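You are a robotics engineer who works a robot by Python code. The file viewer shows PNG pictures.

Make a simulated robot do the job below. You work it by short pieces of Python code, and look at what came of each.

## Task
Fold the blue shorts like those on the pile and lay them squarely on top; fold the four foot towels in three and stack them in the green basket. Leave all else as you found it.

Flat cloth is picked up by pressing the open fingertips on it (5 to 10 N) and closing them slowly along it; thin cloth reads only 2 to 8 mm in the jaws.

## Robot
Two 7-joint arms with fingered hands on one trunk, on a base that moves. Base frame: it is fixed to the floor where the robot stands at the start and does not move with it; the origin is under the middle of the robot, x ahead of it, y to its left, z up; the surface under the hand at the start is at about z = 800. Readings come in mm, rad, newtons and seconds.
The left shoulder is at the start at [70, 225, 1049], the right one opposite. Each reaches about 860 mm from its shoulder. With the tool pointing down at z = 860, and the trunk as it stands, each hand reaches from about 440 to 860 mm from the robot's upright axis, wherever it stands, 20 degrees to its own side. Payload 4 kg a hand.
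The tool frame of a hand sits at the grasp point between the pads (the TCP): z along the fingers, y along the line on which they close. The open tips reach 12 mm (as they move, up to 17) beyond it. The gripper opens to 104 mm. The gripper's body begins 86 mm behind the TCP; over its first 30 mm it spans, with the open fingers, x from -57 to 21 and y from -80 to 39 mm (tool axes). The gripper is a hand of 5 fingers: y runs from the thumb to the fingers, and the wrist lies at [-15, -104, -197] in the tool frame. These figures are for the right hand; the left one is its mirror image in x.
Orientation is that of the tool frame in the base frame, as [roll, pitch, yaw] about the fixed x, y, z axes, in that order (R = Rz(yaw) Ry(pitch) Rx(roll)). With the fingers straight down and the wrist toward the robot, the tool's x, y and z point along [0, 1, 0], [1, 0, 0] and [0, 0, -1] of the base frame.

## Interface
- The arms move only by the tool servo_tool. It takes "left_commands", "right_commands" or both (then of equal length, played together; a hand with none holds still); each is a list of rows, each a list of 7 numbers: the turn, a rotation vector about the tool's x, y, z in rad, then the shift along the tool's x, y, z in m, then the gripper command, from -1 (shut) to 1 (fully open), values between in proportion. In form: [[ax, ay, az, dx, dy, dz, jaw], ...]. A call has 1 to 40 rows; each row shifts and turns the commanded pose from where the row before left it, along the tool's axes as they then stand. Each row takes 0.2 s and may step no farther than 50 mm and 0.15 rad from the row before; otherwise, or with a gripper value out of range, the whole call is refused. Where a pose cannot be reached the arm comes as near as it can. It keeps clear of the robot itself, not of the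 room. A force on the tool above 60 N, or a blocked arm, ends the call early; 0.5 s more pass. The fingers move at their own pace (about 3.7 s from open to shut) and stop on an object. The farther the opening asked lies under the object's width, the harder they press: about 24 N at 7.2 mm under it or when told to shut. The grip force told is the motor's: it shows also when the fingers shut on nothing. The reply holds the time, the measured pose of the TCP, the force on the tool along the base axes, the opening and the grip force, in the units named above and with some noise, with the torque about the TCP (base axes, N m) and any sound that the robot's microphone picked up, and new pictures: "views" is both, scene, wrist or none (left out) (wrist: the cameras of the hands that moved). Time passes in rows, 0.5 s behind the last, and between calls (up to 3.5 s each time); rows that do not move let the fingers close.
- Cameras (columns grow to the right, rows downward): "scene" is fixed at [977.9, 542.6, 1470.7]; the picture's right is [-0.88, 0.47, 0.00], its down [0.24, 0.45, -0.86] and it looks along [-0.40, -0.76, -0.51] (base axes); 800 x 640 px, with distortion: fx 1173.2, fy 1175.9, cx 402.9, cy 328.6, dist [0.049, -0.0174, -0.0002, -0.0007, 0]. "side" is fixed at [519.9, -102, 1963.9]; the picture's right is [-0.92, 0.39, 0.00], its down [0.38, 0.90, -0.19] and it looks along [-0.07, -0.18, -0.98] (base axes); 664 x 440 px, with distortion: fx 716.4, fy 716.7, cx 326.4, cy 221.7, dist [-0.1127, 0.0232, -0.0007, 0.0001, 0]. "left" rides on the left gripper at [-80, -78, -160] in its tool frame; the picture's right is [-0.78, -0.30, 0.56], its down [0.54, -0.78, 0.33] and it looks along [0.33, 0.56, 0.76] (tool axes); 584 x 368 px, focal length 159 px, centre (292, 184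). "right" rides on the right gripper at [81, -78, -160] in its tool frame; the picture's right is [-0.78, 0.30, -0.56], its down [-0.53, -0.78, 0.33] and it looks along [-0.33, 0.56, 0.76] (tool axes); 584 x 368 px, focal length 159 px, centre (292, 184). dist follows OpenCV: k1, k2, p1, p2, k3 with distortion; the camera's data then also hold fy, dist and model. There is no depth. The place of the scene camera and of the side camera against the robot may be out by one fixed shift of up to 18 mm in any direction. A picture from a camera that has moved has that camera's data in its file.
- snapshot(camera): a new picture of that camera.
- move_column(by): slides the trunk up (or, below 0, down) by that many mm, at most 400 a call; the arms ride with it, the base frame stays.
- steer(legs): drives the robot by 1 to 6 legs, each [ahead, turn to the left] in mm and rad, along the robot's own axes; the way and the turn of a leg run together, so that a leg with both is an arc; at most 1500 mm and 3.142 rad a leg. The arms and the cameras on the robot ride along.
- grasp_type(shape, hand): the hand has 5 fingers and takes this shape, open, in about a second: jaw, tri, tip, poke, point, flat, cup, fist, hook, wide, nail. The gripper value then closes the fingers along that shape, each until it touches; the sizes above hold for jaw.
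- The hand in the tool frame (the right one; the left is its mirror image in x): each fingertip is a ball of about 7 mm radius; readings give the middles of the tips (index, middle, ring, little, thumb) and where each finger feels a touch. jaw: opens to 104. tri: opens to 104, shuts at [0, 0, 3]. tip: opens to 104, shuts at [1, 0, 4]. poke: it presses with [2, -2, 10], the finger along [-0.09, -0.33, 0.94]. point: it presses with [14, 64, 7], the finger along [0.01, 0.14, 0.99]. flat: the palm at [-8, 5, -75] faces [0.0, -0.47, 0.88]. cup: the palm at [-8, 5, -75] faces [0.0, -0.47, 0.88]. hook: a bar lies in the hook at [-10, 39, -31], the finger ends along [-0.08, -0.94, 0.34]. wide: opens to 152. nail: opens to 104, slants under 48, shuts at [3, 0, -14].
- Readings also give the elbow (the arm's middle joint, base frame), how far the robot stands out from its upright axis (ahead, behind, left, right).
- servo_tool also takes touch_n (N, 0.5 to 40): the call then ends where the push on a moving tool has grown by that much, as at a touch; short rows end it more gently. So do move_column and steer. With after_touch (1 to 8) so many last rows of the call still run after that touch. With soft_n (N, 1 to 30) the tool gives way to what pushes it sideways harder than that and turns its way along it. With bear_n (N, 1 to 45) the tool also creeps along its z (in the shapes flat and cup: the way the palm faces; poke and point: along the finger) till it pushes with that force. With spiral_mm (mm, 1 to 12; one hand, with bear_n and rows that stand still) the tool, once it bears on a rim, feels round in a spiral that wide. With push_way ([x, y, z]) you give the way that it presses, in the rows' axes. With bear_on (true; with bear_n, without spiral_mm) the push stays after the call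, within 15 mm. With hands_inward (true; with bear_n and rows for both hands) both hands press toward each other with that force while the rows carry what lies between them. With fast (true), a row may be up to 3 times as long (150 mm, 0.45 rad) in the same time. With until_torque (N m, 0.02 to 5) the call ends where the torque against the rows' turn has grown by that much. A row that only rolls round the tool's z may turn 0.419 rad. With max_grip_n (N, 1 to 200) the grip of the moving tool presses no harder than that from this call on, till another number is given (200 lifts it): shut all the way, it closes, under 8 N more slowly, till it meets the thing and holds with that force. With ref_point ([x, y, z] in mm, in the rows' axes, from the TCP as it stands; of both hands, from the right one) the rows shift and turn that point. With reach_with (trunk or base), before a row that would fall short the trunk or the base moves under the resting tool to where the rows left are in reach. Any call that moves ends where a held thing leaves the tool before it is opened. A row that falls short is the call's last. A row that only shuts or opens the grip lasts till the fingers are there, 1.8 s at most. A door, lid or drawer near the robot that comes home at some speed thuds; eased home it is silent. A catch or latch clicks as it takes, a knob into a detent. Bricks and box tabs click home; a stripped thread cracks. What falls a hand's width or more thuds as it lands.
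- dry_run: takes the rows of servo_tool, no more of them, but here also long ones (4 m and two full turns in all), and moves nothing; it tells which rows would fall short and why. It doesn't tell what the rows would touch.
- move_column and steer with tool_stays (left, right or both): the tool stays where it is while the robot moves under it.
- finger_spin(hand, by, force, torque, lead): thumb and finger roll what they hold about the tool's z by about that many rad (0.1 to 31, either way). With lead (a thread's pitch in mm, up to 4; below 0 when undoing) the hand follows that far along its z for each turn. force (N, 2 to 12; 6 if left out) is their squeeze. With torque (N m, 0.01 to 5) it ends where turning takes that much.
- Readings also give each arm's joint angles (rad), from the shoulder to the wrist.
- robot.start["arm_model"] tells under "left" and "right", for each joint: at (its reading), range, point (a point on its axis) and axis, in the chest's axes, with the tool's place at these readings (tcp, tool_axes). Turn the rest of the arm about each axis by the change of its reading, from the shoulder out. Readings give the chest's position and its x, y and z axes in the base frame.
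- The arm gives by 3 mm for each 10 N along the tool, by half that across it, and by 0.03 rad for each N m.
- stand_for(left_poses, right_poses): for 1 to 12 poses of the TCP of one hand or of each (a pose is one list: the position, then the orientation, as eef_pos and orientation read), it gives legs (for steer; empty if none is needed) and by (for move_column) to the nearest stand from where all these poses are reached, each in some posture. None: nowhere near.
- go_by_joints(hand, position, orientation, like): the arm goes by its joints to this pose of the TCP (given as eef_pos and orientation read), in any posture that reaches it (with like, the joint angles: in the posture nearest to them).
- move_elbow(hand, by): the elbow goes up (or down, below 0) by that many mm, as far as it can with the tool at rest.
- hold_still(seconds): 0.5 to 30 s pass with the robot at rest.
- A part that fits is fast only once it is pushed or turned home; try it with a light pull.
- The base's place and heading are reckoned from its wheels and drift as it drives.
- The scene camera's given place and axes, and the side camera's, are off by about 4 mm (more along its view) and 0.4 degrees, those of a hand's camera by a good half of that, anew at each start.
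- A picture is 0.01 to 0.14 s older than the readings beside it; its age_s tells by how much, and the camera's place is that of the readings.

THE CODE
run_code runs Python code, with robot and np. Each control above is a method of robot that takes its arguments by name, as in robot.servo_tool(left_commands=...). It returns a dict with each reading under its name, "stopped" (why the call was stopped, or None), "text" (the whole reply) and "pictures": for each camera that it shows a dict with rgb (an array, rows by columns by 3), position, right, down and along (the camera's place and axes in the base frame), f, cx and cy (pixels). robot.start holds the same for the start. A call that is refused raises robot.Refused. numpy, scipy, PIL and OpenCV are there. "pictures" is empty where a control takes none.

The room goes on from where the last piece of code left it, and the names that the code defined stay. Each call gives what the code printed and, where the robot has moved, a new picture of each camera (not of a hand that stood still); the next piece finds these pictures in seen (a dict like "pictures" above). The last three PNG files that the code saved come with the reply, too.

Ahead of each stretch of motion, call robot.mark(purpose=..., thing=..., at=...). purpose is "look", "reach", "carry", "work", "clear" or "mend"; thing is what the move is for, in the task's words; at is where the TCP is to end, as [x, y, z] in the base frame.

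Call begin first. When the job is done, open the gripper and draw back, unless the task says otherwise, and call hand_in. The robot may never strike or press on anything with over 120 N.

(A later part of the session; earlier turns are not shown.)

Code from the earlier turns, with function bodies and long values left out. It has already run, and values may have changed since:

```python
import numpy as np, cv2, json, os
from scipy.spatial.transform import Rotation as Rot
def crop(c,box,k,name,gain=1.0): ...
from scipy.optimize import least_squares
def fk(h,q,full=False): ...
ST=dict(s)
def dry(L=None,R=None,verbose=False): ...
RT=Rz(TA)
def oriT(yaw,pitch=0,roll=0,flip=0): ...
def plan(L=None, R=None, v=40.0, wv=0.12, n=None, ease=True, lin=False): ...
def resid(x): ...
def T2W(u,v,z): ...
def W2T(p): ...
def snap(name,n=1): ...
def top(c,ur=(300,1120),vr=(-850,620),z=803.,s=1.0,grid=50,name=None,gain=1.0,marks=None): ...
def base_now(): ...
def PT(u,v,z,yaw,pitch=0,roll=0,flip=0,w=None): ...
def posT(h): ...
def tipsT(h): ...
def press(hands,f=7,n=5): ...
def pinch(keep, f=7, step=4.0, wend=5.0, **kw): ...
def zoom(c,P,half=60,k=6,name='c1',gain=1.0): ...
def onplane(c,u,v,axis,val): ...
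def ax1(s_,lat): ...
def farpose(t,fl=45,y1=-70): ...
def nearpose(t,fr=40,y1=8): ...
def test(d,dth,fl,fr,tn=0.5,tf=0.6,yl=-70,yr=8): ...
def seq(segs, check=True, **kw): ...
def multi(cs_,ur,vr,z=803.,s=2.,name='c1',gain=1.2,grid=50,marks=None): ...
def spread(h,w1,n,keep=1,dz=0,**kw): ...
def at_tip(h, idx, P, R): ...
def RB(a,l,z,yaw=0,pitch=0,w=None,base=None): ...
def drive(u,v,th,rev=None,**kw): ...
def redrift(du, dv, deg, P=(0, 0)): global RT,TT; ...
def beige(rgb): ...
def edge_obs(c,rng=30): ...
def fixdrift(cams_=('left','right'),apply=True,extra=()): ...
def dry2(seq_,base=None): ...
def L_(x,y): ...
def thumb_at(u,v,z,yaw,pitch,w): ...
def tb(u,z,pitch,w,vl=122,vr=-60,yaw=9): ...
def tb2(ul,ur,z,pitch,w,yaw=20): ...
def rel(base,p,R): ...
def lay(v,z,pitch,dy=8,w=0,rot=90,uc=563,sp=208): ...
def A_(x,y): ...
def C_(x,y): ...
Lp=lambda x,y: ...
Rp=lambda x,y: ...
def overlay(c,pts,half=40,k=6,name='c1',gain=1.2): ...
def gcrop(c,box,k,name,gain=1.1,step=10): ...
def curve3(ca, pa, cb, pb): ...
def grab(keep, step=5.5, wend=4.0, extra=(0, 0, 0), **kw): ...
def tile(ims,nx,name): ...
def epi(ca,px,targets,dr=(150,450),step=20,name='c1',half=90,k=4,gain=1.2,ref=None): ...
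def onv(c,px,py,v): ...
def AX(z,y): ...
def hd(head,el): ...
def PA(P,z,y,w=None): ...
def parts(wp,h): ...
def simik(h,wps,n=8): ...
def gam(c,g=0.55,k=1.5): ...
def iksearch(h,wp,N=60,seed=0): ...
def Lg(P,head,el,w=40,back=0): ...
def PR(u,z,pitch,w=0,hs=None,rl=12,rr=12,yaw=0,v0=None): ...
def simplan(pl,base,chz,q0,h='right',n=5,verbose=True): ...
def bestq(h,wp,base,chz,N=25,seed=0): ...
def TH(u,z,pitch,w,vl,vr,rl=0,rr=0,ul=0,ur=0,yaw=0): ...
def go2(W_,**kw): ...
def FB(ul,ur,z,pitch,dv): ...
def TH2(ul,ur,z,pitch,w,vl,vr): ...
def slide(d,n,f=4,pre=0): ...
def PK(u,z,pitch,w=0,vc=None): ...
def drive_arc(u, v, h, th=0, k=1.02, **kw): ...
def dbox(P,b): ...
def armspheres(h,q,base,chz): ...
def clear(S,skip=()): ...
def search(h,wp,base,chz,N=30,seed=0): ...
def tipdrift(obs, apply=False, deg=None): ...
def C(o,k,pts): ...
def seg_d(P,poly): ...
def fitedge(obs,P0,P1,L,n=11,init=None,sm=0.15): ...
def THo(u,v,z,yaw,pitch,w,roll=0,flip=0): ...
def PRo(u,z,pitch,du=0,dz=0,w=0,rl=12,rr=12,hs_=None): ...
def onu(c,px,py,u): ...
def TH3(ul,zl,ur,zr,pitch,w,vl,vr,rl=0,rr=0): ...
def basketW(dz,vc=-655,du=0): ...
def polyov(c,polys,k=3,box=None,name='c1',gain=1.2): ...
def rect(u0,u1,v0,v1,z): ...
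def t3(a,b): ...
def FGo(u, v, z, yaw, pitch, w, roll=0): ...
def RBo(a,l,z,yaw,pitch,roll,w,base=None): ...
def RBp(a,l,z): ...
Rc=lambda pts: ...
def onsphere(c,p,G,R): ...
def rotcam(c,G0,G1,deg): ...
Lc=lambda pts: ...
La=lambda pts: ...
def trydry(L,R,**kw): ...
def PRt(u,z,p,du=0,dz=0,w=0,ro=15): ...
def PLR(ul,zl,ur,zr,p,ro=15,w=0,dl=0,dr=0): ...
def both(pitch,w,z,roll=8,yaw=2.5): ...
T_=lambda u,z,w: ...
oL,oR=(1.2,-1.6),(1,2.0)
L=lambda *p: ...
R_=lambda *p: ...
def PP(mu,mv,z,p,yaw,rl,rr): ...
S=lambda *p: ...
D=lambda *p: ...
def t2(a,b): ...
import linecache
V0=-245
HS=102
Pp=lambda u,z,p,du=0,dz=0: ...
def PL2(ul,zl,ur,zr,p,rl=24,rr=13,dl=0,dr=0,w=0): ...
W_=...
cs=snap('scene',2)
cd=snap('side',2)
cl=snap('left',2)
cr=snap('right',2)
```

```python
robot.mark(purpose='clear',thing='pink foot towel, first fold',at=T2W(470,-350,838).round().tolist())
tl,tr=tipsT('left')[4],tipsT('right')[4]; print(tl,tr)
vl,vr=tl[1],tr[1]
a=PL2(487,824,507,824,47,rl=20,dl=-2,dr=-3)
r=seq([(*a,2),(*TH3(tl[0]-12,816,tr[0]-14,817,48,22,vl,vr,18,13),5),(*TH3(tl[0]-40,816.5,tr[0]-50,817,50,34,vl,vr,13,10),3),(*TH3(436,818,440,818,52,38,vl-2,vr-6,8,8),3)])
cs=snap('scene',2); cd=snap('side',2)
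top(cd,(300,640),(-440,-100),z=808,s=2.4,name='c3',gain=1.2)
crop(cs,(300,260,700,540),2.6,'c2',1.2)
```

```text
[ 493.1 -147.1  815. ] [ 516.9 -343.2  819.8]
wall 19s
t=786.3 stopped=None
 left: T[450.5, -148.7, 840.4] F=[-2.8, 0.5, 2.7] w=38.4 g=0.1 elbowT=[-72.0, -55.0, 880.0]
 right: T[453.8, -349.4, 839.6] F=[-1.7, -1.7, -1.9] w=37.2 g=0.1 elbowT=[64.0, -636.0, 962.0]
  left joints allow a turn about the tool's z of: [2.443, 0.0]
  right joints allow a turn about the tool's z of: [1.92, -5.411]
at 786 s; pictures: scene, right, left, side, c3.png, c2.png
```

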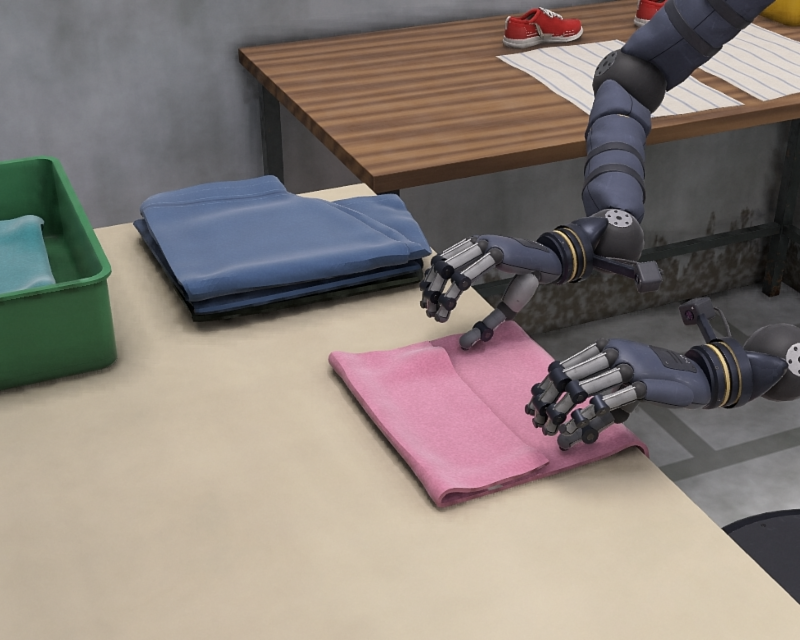

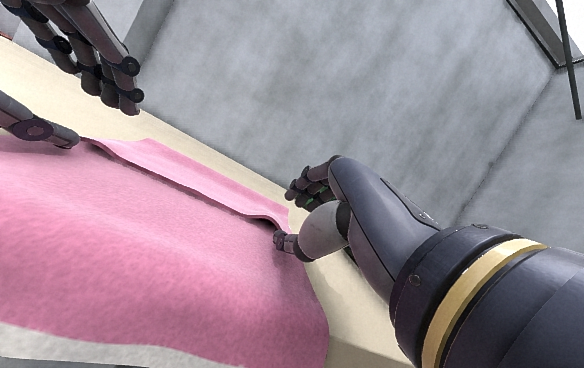

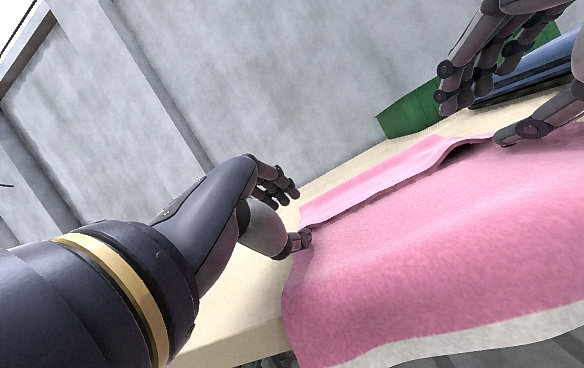

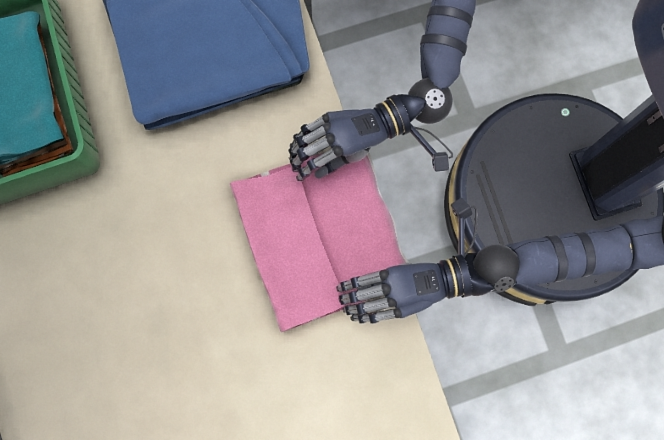

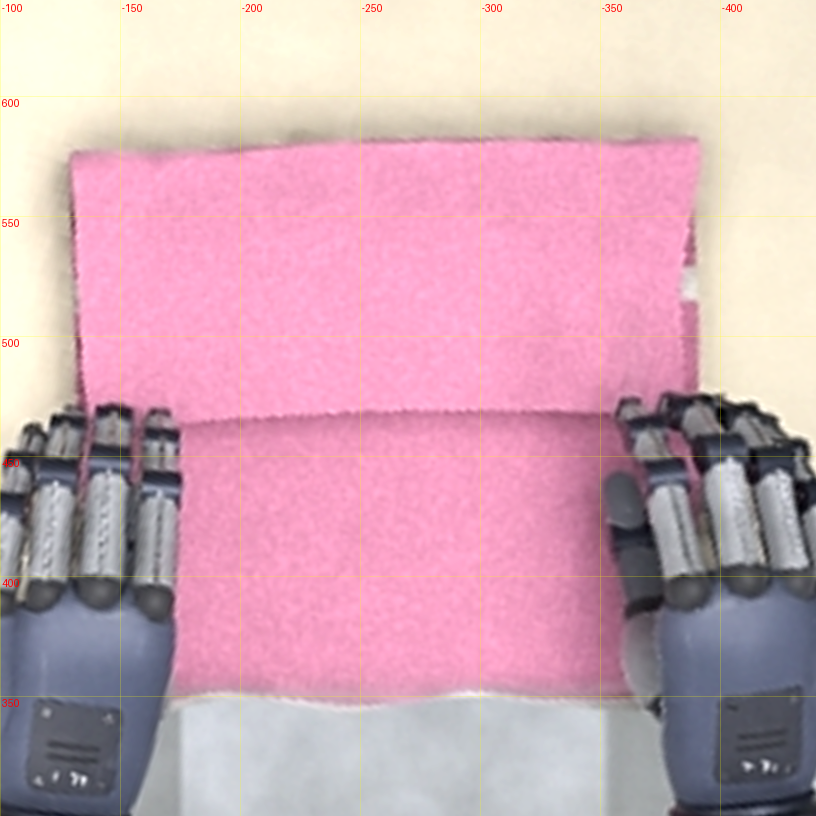

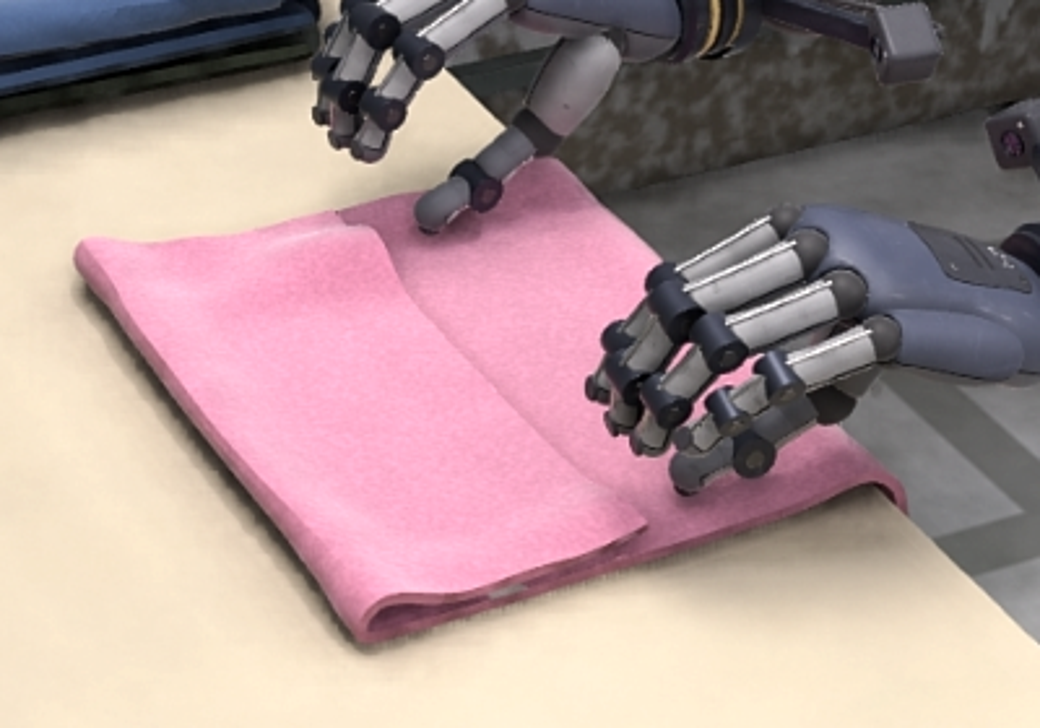

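```python
vl,vr=-155,-373
S1=[TH(380,824,62,44,vl+2,vr+8,5,5),TH(315,807,78,48,vl,vr),TH(314,765,85,50,vl,vr),TH(350,762,85,50,vl,vr)]
S2=[(PT(u,vl,z,0,p,-10*min(1,2*k),w=0),PT(u,vr,z,0,p,10*min(1,2*k),w=0)) for (u,z,p),k in zip([(357,843,68),(400,890,45),(457,903,20),(517,878,-2),(543,851,-12),(549,831,-16)],[0.1,0.3,0.55,0.85,0.97,1])]
print(dry2(S1+S2))
print(ST['left_joint angles'] if 'left_joint angles' in ST else [k for k in ST])
print([ (j['range']) for j in robot.start['arm_model']['left']['joints']] if 'joints' in robot.start['arm_model']['left'] else robot.start['arm_model']['left'].keys())
```

```text
every row is in reach
[-0.03, -0.047, -0.14, 1.651, -0.663, -0.087, 0.695]
dict_keys(['at', 'range', 'point', 'axis', 'slides', 'tcp', 'tool_axes'])
at 786 s; pictures: scene, side
```

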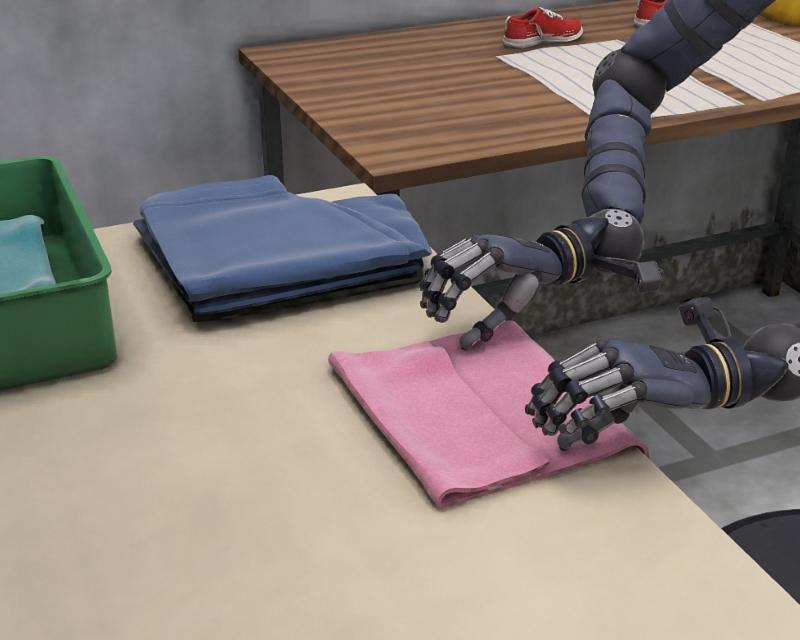

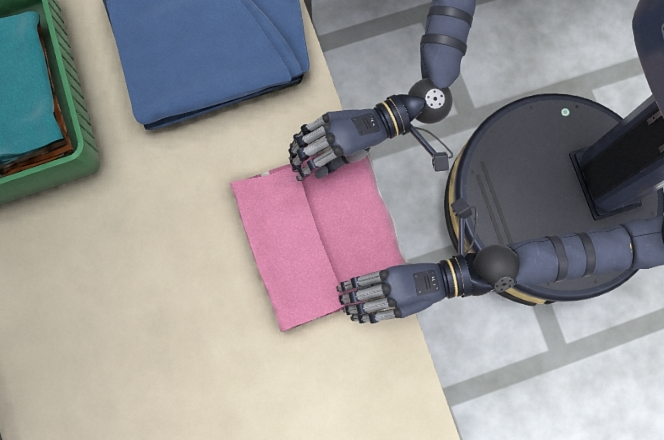

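```python
robot.mark(purpose='reach',thing='pink foot towel, near end',at=T2W(351,-373,795).round().tolist())
r=seq([(*TH(380,824,62,44,vl+2,vr+8,5,5),3),(*TH(313,807,78,50,vl,vr),3),(*TH(312,760,85,56,vl,vr),3)])
cs=snap('scene',2); cd=snap('side',2); cl=snap('left',3); cr=snap('right',3)
top(cd,(290,640),(-440,-100),z=808,s=2.4,name='c3',gain=1.2)
crop(cl,(250,40,584,290),4,'c1',1.3); crop(cr,(0,40,334,290),4,'c2',1.3)
```

```text
wall 9s
t=790.8 stopped=None
 left: T[311.3, -155.5, 794.4] F=[-3.8, 0.1, 2.9] w=55.2 g=0.1 elbowT=[-92.0, 20.0, 885.0]
 right: T[311.6, -372.5, 795.7] F=[-2.4, -0.1, -2.1] w=55.2 g=0.0 elbowT=[-5.0, -596.0, 912.0]
  left joints allow a turn about the tool's z of: [4.887, -1.92]
  right joints allow a turn about the tool's z of: [0.873, -1.745]
at 791 s; pictures: scene, right, left, side, c3.png, c1.png, c2.png
```

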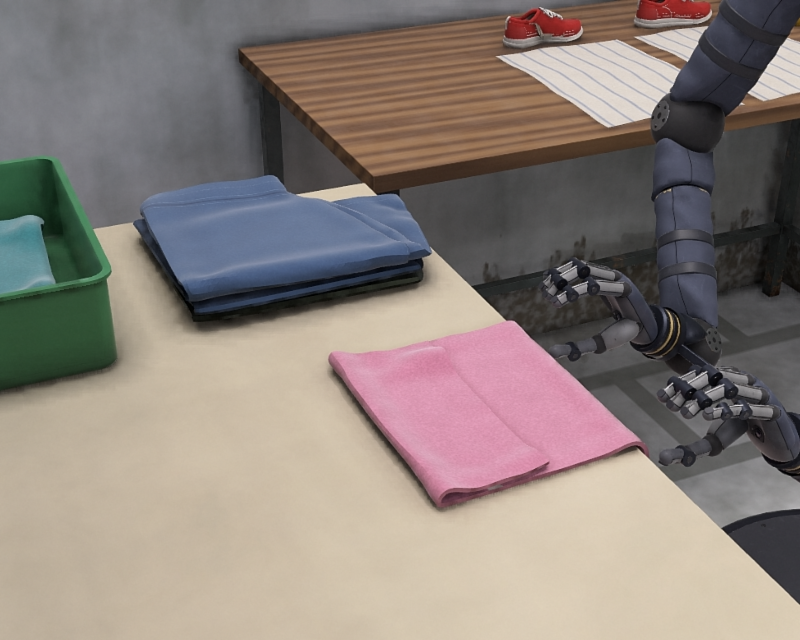

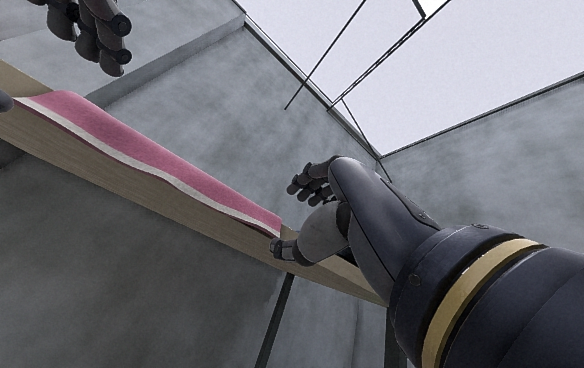

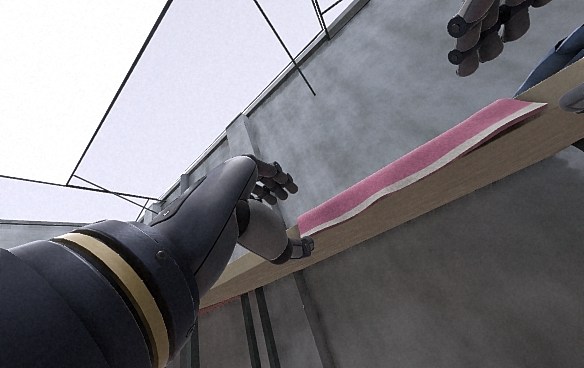

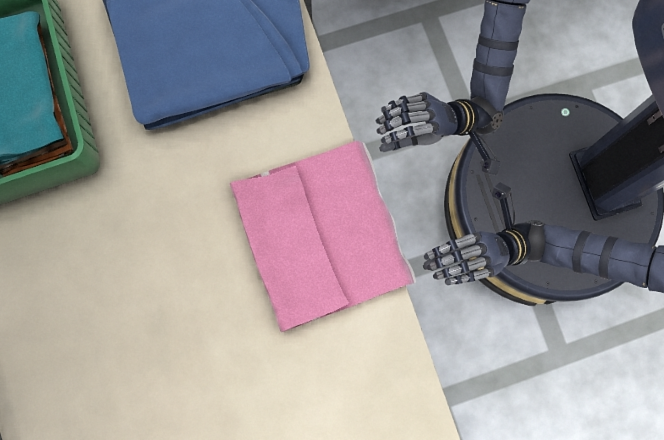

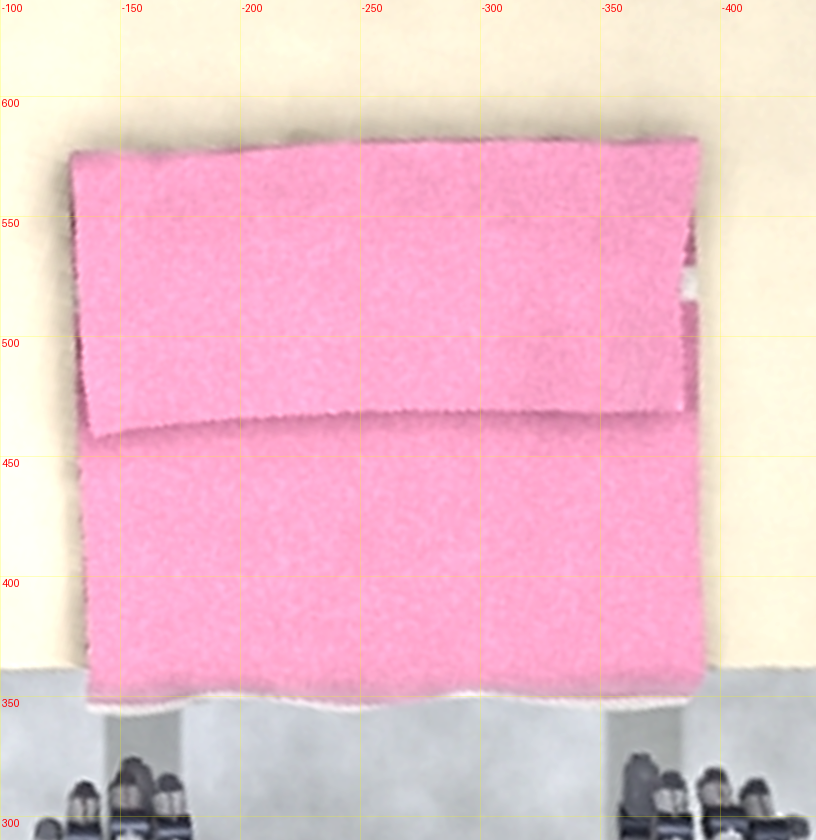

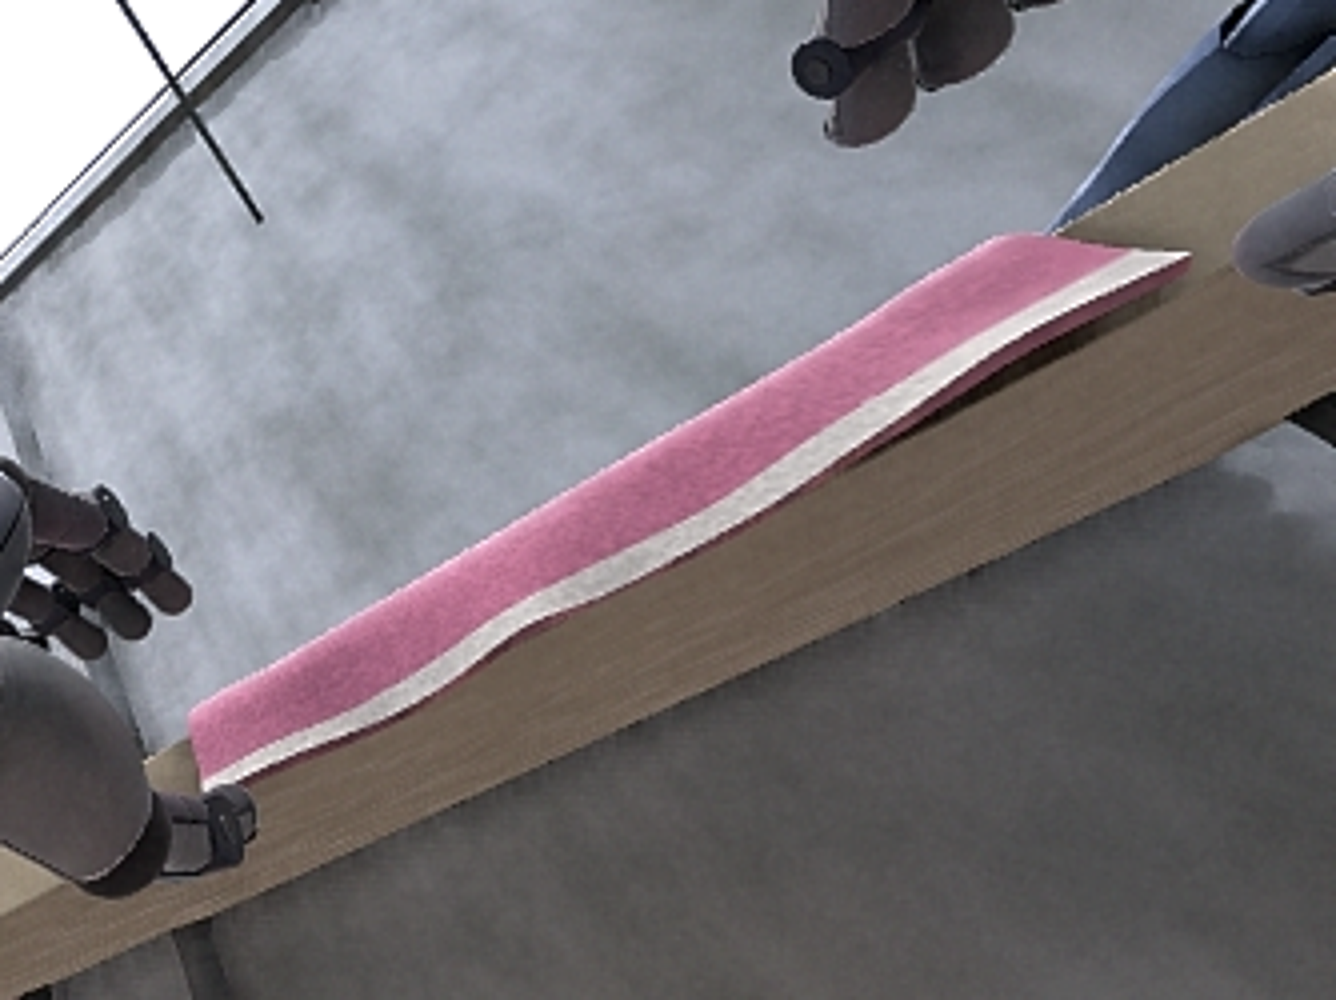

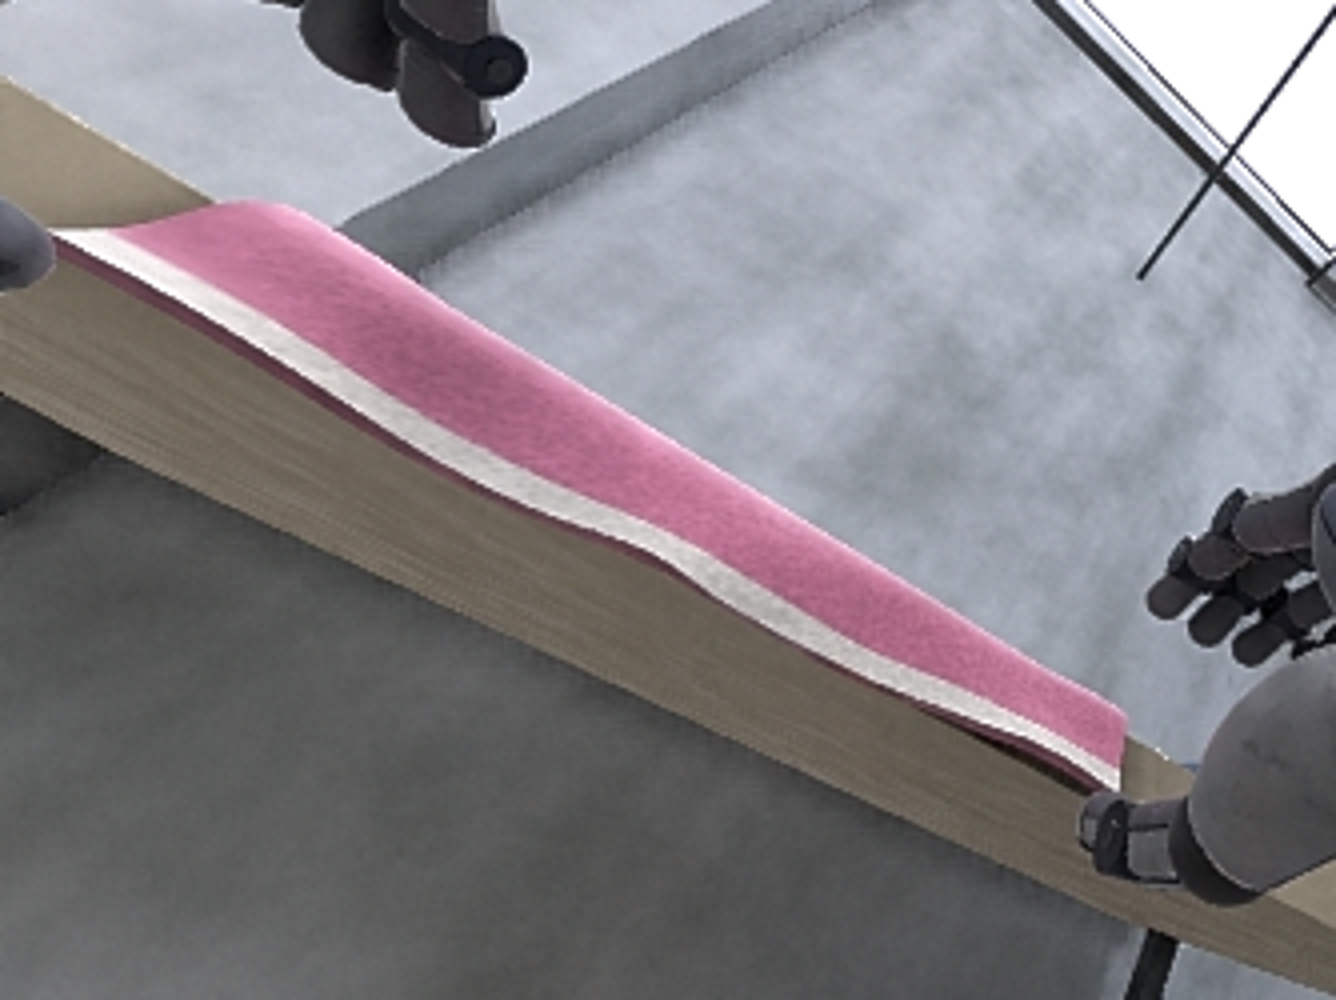

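```python
L=lambda *p:np.array(C((250,40),4,[p])[0])-oL; R_=lambda *p:np.array(C((0,40),4,[p])[0])-oR
print('left corner',t3(L(203,790),R_(50,232)),'right corner',t3(L(1190,255),R_(1118,790)))
print('edge top left',t3(L(188,742),R_(215,203)),'edge top right',t3(L(1060,232),R_(1127,735)))
print([onu(cl,*L(*p),361.5).round().tolist() for p in ((150,760),(1200,150),(400,835),(1200,455))],[onu(cr,*R_(*p),361.5).round().tolist() for p in ((100,130),(1160,755),(200,500),(900,815))])
print([onu(cl,*L(*p),339).round().tolist() for p in ((203,790),(300,758),(410,712),(1000,365),(1100,305),(1190,258))])
print([onu(cr,*R_(*p),341).round().tolist() for p in ((50,235),(200,320),(350,420),(900,700),(1020,745),(1118,792))])
print(tipsT('left').round(1),tipsT('right').round(1))
```

```text
left corner ([338.6, -135.9, 770.3], 1.4) right corner ([340.3, -387.0, 773.5], 0.0)
edge top left ([360.8, -125.1, 795.8], 0.9) edge top right ([347.0, -385.3, 792.9], 0.2)
[[362.0, -106.0, 796.0], [362.0, -422.0, 798.0], [362.0, -182.0, 737.0], [362.0, -373.0, 741.0]] [[362.0, -103.0, 798.0], [362.0, -408.0, 797.0], [362.0, -171.0, 740.0], [362.0, -334.0, 741.0]]
[[339.0, -136.0, 772.0], [339.0, -171.0, 766.0], [339.0, -207.0, 764.0], [339.0, -353.0, 772.0], [339.0, -372.0, 773.0], [339.0, -386.0, 773.0]]
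[[341.0, -135.0, 769.0], [341.0, -158.0, 768.0], [341.0, -186.0, 765.0], [341.0, -314.0, 767.0], [341.0, -351.0, 771.0], [341.0, -388.0, 773.0]]
[[ 318.7 -161.8  828.9]
 [ 318.1 -144.6  828.7]
 [ 314.4 -127.4  828.7]
 [ 302.3 -112.5  833. ]
 [ 311.3 -154.4  758.9]] [[ 318.6 -365.6  830. ]
 [ 318.  -383.8  830. ]
 [ 314.8 -400.4  831.2]
 [ 302.7 -414.7  835.3]
 [ 311.4 -372.7  760.2]]
at 791 s; pictures: none, as the robot has not moved
```

```python
vl,vr=-156,-369
r=seq([(*TH3(326,754,326,757,85,56,vl,vr),2),(*TH3(350.5,755,350.5,758,85,56,vl,vr),3)])
r=grab({'left':0,'right':0},extra={'left':(-1,0,12),'right':(-1,0,9)})
cs=snap('scene',2); cd=snap('side',2); cl=snap('left',3); cr=snap('right',3)
top(cd,(290,640),(-440,-100),z=808,s=2.4,name='c3',gain=1.2)
crop(cl,(250,40,584,290),3,'c1',1.3); crop(cr,(0,40,334,290),3,'c2',1.3)
print(tipsT('left').round(1),tipsT('right').round(1))
```

```text
wall 3s
t=792.4 stopped=None
 left: T[351.0, -155.5, 790.4] F=[-4.1, 1.6, 0.4] w=55.2 g=0.1 elbowT=[-60.0, 6.0, 883.0]
 right: T[351.3, -369.7, 792.7] F=[-2.3, -0.3, -2.4] w=55.2 g=0.0 elbowT=[16.0, -577.0, 913.0]
  left joints allow a turn about the tool's z of: [5.061, -1.571]
  right joints allow a turn about the tool's z of: [0.873, -1.745]
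t=796.0 stopped=None
 left: T[350.2, -155.2, 802.7] F=[-3.9, 0.7, 1.8] w=0.0 g=24.3 elbowT=[-65.0, 14.0, 883.0]
 right: T[349.5, -369.7, 801.9] F=[-3.9, -0.8, -1.6] w=0.0 g=24.1 elbowT=[14.0, -584.0, 914.0]
  left_mean force: [-3.78, 0.62, 1.82]
  right_mean force: [-3.44, -0.21, -1.52]
  left joints allow a turn about the tool's z of: [5.061, -1.571]
  right joints allow a turn about the tool's z of: [0.873, -1.745]
wall 17
[[ 355.7 -163.2  807.1]
 [ 356.4 -146.1  809.3]
 [ 350.7 -127.4  802. ]
 [ 338.4 -111.8  805.5]
 [ 353.2 -157.   792.8]] [[ 355.5 -362.9  806.6]
 [ 354.4 -378.3  804.7]
 [ 349.3 -397.5  801.9]
 [ 337.6 -412.8  804.8]
 [ 353.1 -370.2  794.5]]
at 796 s; pictures: scene, right, left, side, c3.png, c1.png, c2.png
```

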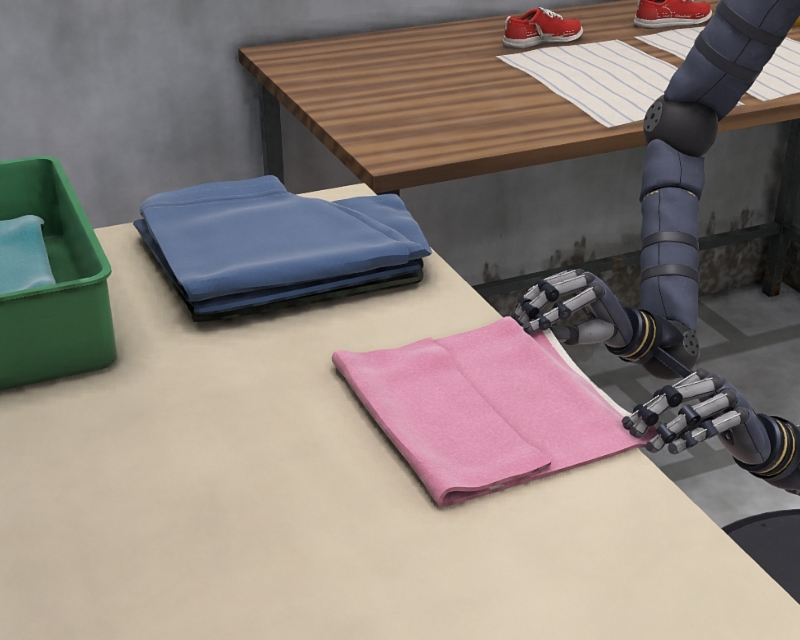

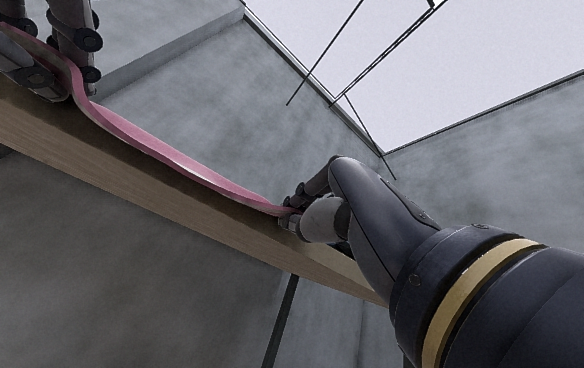

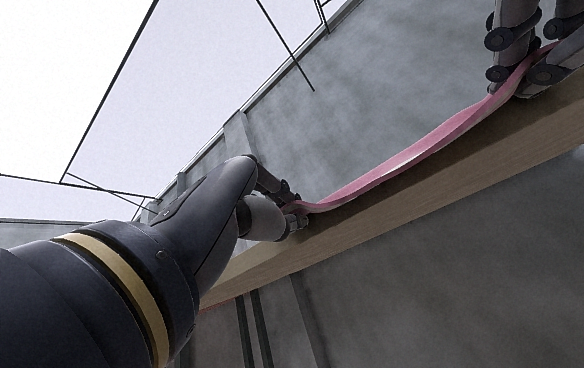

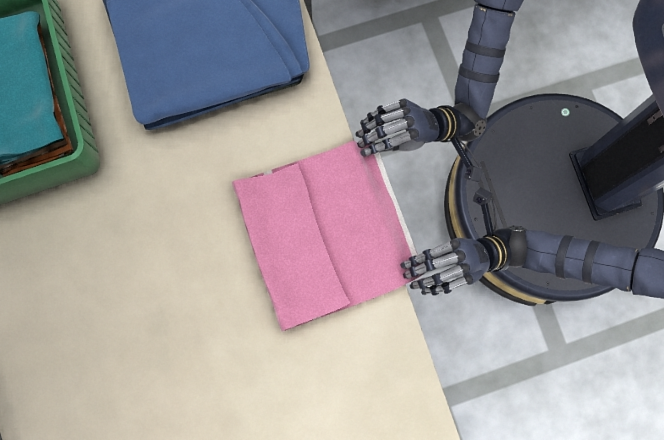

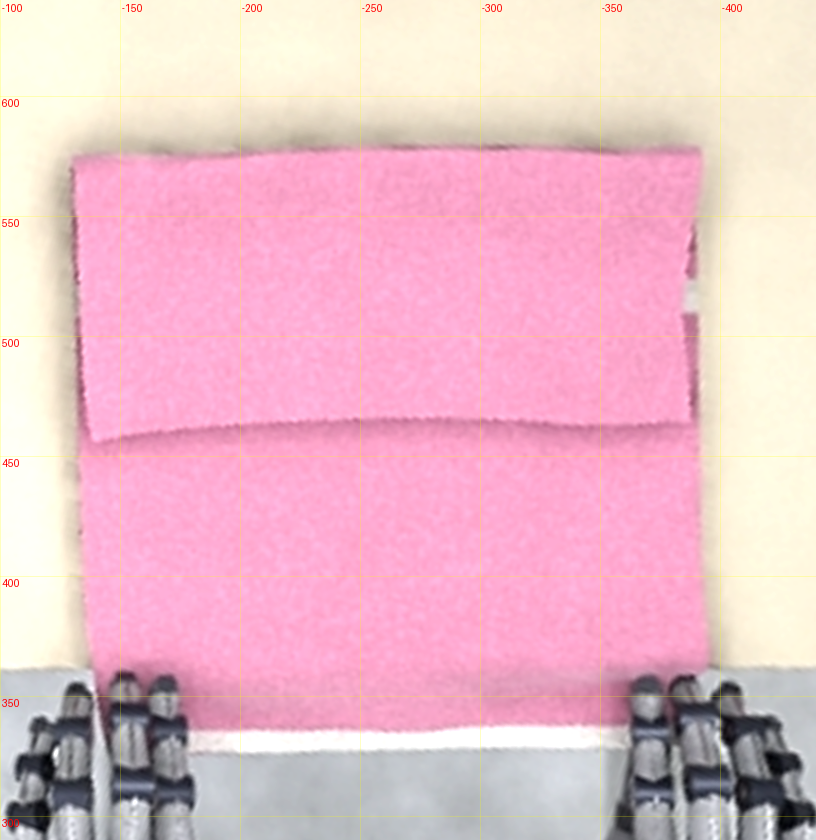

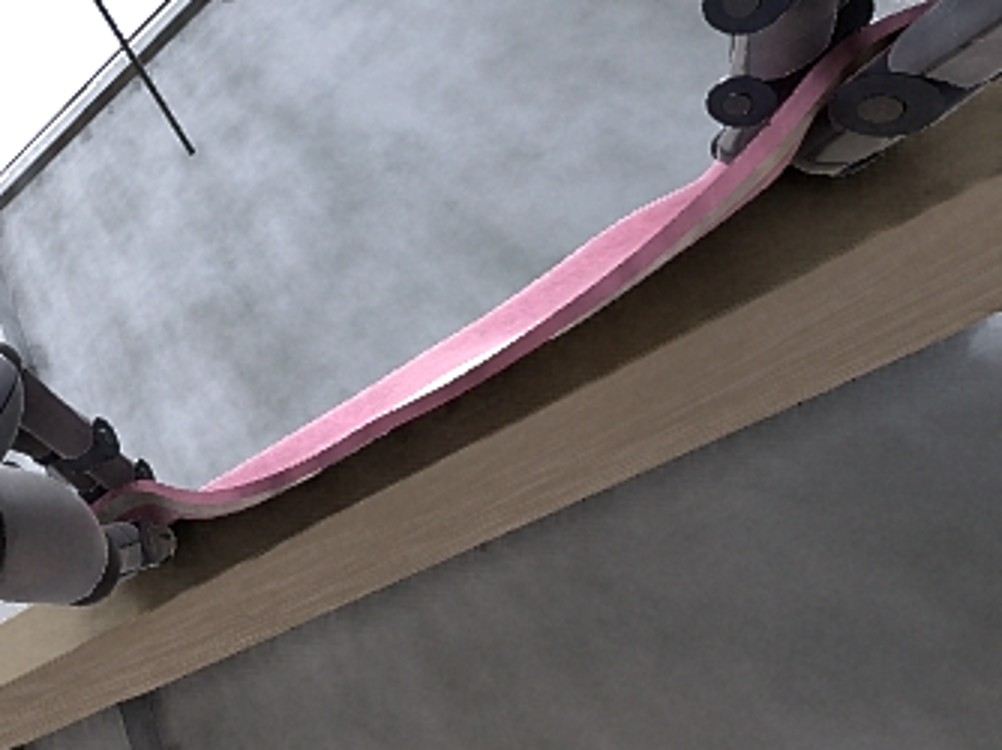

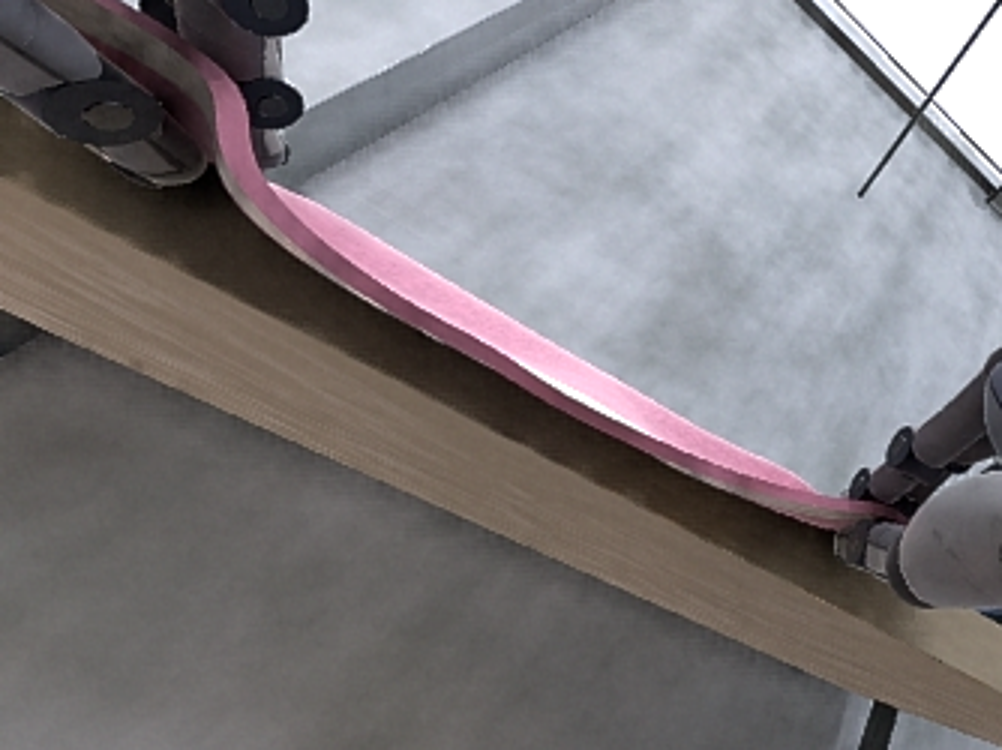

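```python
robot.mark(purpose='work',thing='pink foot towel, second fold',at=T2W(548,-365,831).round().tolist())
W_=[]
for (u,z,p),k in zip([(355,843,68),(397,888,45),(452,900,20),(512,876,-2),(538,850,-12),(546,831,-16)],[0.1,0.3,0.55,0.85,0.97,1]):
    W_.append((PT(u-1*k,-155.5+6*k,z,1*k,p,-10*min(1,2*k),w=0),PT(u+2*k,-369.5+4*k,z,1*k,p,10*min(1,2*k),w=0)))
r=go2(W_,v=22,wv=0.11)
cs=snap('scene',2); cd=snap('side',2); cl=snap('left',2); cr=snap('right',2)
multi([cd,cl,cr],(400,640),(-420,-100),z=815,s=1.6,name='c3')
print(tipsT('left').round(1),tipsT('right').round(1))
```

```text
NOT RUN: left hand would fall short: row 10, 11, 12, 13, 14, 15, 16, 17, 18 (row 10: joint 5 at its end (1 is at the shoulder); short by 4.0 mm and 0.035 rad; another posture of the arm reaches the last pose; with reach_with the robot looks for a place from which the rows are in reach)
Traceback (most recent call last):
  File "code307", line 5, in <module>
    r=go2(W_,v=22,wv=0.11)
  File "code136", line 6, in go2
    def go2(W_,**kw): return go(L=[a for a,b in W_],R=[b for a,b in W_],**kw)
                             ~~^^^^^^^^^^^^^^^^^^^^^^^^^^^^^^^^^^^^^^^^^^^^^^
  File "code10", line 53, in go
    if 'fall short' in t: print('NOT RUN:',t[:900]); raise RuntimeError('dry run fails')
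                                                     ^^^^^^^^^^^^^^^^^^^^^^^^^^^^^^^^^^^
RuntimeError: dry run fails
at 796 s; pictures: scene, side
```

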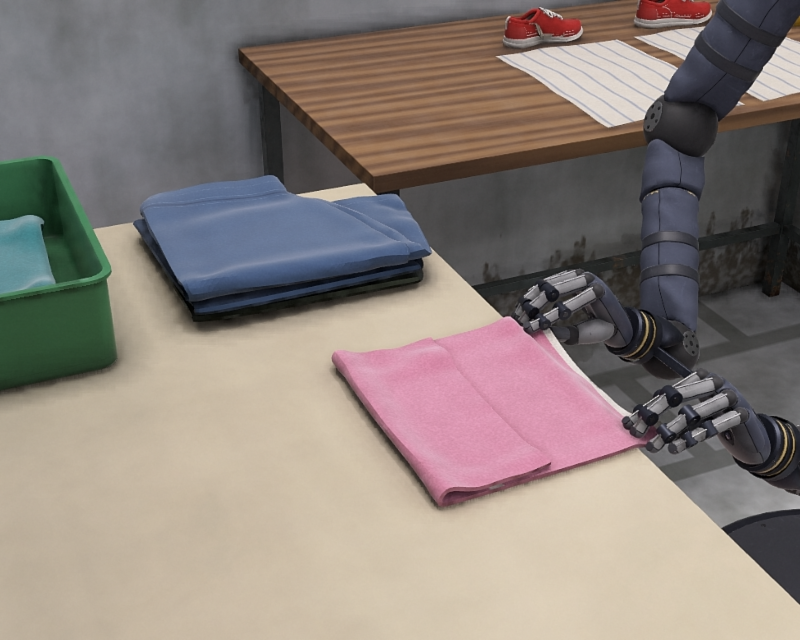

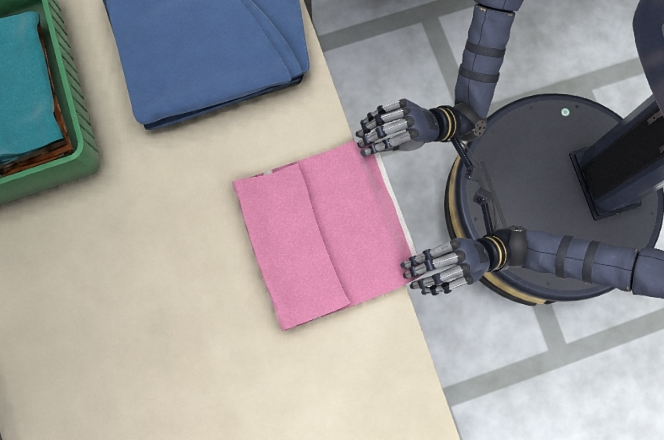

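```python
print(ST['left_joint angles'],ST['right_joint angles'])
print(robot.start['arm_model']['left']['range'],robot.start['arm_model']['right']['range'])
simik('left',[a for a,b in W_]); simik('right',[b for a,b in W_])
```

```text
[0.002, 0.194, -0.695, 1.178, 0.744, 1.237, -0.59] [0.349, 0.354, -1.393, 1.154, -1.806, -1.539, 2.379]
[[-1.15192, 2.96706], [-0.40143, 2.56563], [-2.56563, 2.56563], [0.03491, 2.51327], [-2.86234, 2.86234], [-2.00713, 2.00713], [-3.00197, 3.00197]] [[-1.15192, 2.96706], [-0.40143, 2.56563], [-2.56563, 2.56563], [0.03491, 2.51327], [-2.86234, 2.86234], [-2.00713, 2.00713], [-3.00197, 3.00197]]
[-0.18  0.23 -0.53  1.68  1.02  0.69 -0.93] 0 0.0 elbow [-122.   30.  888.]
[-0.18 -0.36  0.01  1.99  0.17 -0.41 -0.45] 0 0.0 elbow [-120. -151.  902.]
[ 0.25 -0.36  0.11  1.88 -0.09 -1.11 -0.16] 0 0.0 elbow [   9. -153.  915.]
[ 0.65 -0.3   0.22  1.38 -0.19 -1.37 -0.04] 0 0.0 elbow [ 121. -135.  969.]
[ 0.84 -0.24  0.27  1.01 -0.2  -1.36  0.03] 0 0.0 elbow [ 167. -115. 1009.]
[ 0.92 -0.2   0.28  0.79 -0.2  -1.31  0.06] 0 0.0 elbow [ 186. -103. 1030.]
[ 0.34  0.56 -1.32  1.66 -1.5  -1.24  2.06] 0 0.0 elbow [   3. -647.  938.]
[ 0.51  0.66 -1.18  1.96 -0.72 -1.02  1.6 ] 0 0.0 elbow [  38. -677.  976.]
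[ 0.84  0.63 -1.15  1.82  0.17 -1.02  1.25] 0 0.0 elbow [ 111. -672. 1031.]
[ 1.07  0.43 -1.17  1.29  0.77 -1.05  0.87] 0 0.0 elbow [ 176. -613. 1070.]
[ 1.15  0.24 -1.16  0.87  0.97 -1.07  0.61] 0 0.0 elbow [ 202. -555. 1084.]
[ 1.18  0.13 -1.14  0.6   1.04 -1.05  0.46] 0 0.0 elbow [ 211. -517. 1091.]
at 796 s; pictures: none, as the robot has not moved
```

```python
b=np.array(ST['chest position']); Rb=np.array(ST['chest axes']).T
def straight(pT,j3,q0):
    # left arm, j6=0: solve q1,q2,q4,q5 for the position and zero flip
    def res(x):
        q=[x[0],x[1],j3,x[2],x[3],0,0]; p,R=fk('left',q); Rt=RT.T@Rb@R
        return np.r_[(W2T(Rb@p+b)-pT)/100,Rt[2,0]]
    s=least_squares(res,q0); x=s.x; q=[x[0],x[1],j3,x[2],x[3],0,0]; p,R,pts,_=fk('left',q,True)
    f=lambda y:Rot.from_matrix(oriT(y[0],y[1],y[2]).T@Rb@R).as_rotvec()
    o=least_squares(f,[0,50,0]).x
    return np.round(q,2),o.round(1),W2T(Rb@pts[3]+b).round()
for pT in ([365,-155,855],[385,-154,878],[400,-154,890]):
    for j3 in (-0.1,-0.25,-0.4,-0.55):
        print(pT,*straight(np.array(pT),j3,[0,0.1,1.8,0]))
def pathB(rolls,yaws=(0,)*6):
    W_=[]
    for (u,z,p),k,ro,yw in zip([(355,843,68),(397,888,45),(452,900,20),(512,876,-2),(538,850,-12),(546,831,-16)],[0.1,0.3,0.55,0.85,0.97,1],rolls,yaws):
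        W_.append((PT(u-1*k,-155.5+6*k,z,1*k+yw,p,-ro,w=0),PT(u+2*k,-369.5+4*k,z,1*k,p,10*min(1,2*k),w=0)))
    return W_
for rolls in ((2,6,10,10,10,10),(8,14,14,12,10,10),(12,20,18,12,10,10),(16,26,22,14,10,10),(20,32,25,15,10,10)):
    W_=pathB(rolls); out,rows=plan([a for a,_ in W_],[c for _,c in W_],22,0.11,None,True,False)
    print(rolls,dry(L=out['left'],R=out['right'])[:200])
```

```text
[365, -155, 855] [-0.31 -0.22 -0.1   1.89 -0.24  0.    0.  ] [-2.9 54.3  0. ] [-165. -108.  898.]
[365, -155, 855] [-0.23  0.2  -0.25  1.88  0.13  0.    0.  ] [-18.6  55.2   0. ] [-136.   26.  889.]
[365, -155, 855] [-0.11  0.49 -0.4   1.87  0.39  0.    0.  ] [-29.4  52.4   0. ] [-93. 112. 914.]
[365, -155, 855] [ 0.02  0.67 -0.55  1.86  0.57  0.    0.  ] [-36.4  48.9   0. ] [-55. 160. 945.]
[385, -154, 878] [-0.25 -0.21 -0.1   1.88 -0.23  0.    0.  ] [-3.3 57.3  0. ] [-146. -104.  893.]
[385, -154, 878] [-0.17  0.21 -0.25  1.87  0.15  0.    0.  ] [-18.7  57.9   0. ] [-116.   28.  887.]
[385, -154, 878] [-0.05  0.49 -0.4   1.86  0.42  0.    0.  ] [-29.3  54.9   0. ] [-76. 112. 914.]
[385, -154, 878] [ 0.08  0.67 -0.55  1.85  0.6   0.    0.  ] [-36.1  51.2   0. ] [-40. 160. 947.]
[400, -154, 890] [-0.2  -0.19 -0.1   1.87 -0.21  0.    0.  ] [-3.8 59.   0. ] [-131. -100.  889.]
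[400, -154, 890] [-0.12  0.2  -0.25  1.86  0.16  0.    0.  ] [-18.5  59.4   0. ] [-102.   27.  886.]
[400, -154, 890] [-0.01  0.48 -0.4   1.84  0.43  0.    0.  ] [-28.8  56.3   0. ] [-63. 109. 913.]
[400, -154, 890] [ 0.12  0.66 -0.55  1.83  0.62  0.    0.  ] [-35.5  52.5   0. ] [-29. 157. 946.]
(2, 6, 10, 10, 10, 10) left hand would fall short: row 10, 11, 12, 13, 14, 15, 16, 17, 18 (row 10: joint 5 at its end (1 is at the shoulder); short by 4.0 mm and 0.035 rad; another posture of the arm reaches the last pose; 
(8, 14, 14, 12, 10, 10) left hand would fall short: row 10, 11, 12, 13, 14, 15, 16, 17, 18, 19 (row 10: joint 5 at its end (1 is at the shoulder); short by 4.0 mm and 0.035 rad; another posture of the arm reaches the last po
(12, 20, 18, 12, 10, 10) every row is in reach
(16, 26, 22, 14, 10, 10) every row is in reach
(20, 32, 25, 15, 10, 10) every row is in reach
at 796 s; pictures: scene, side
```

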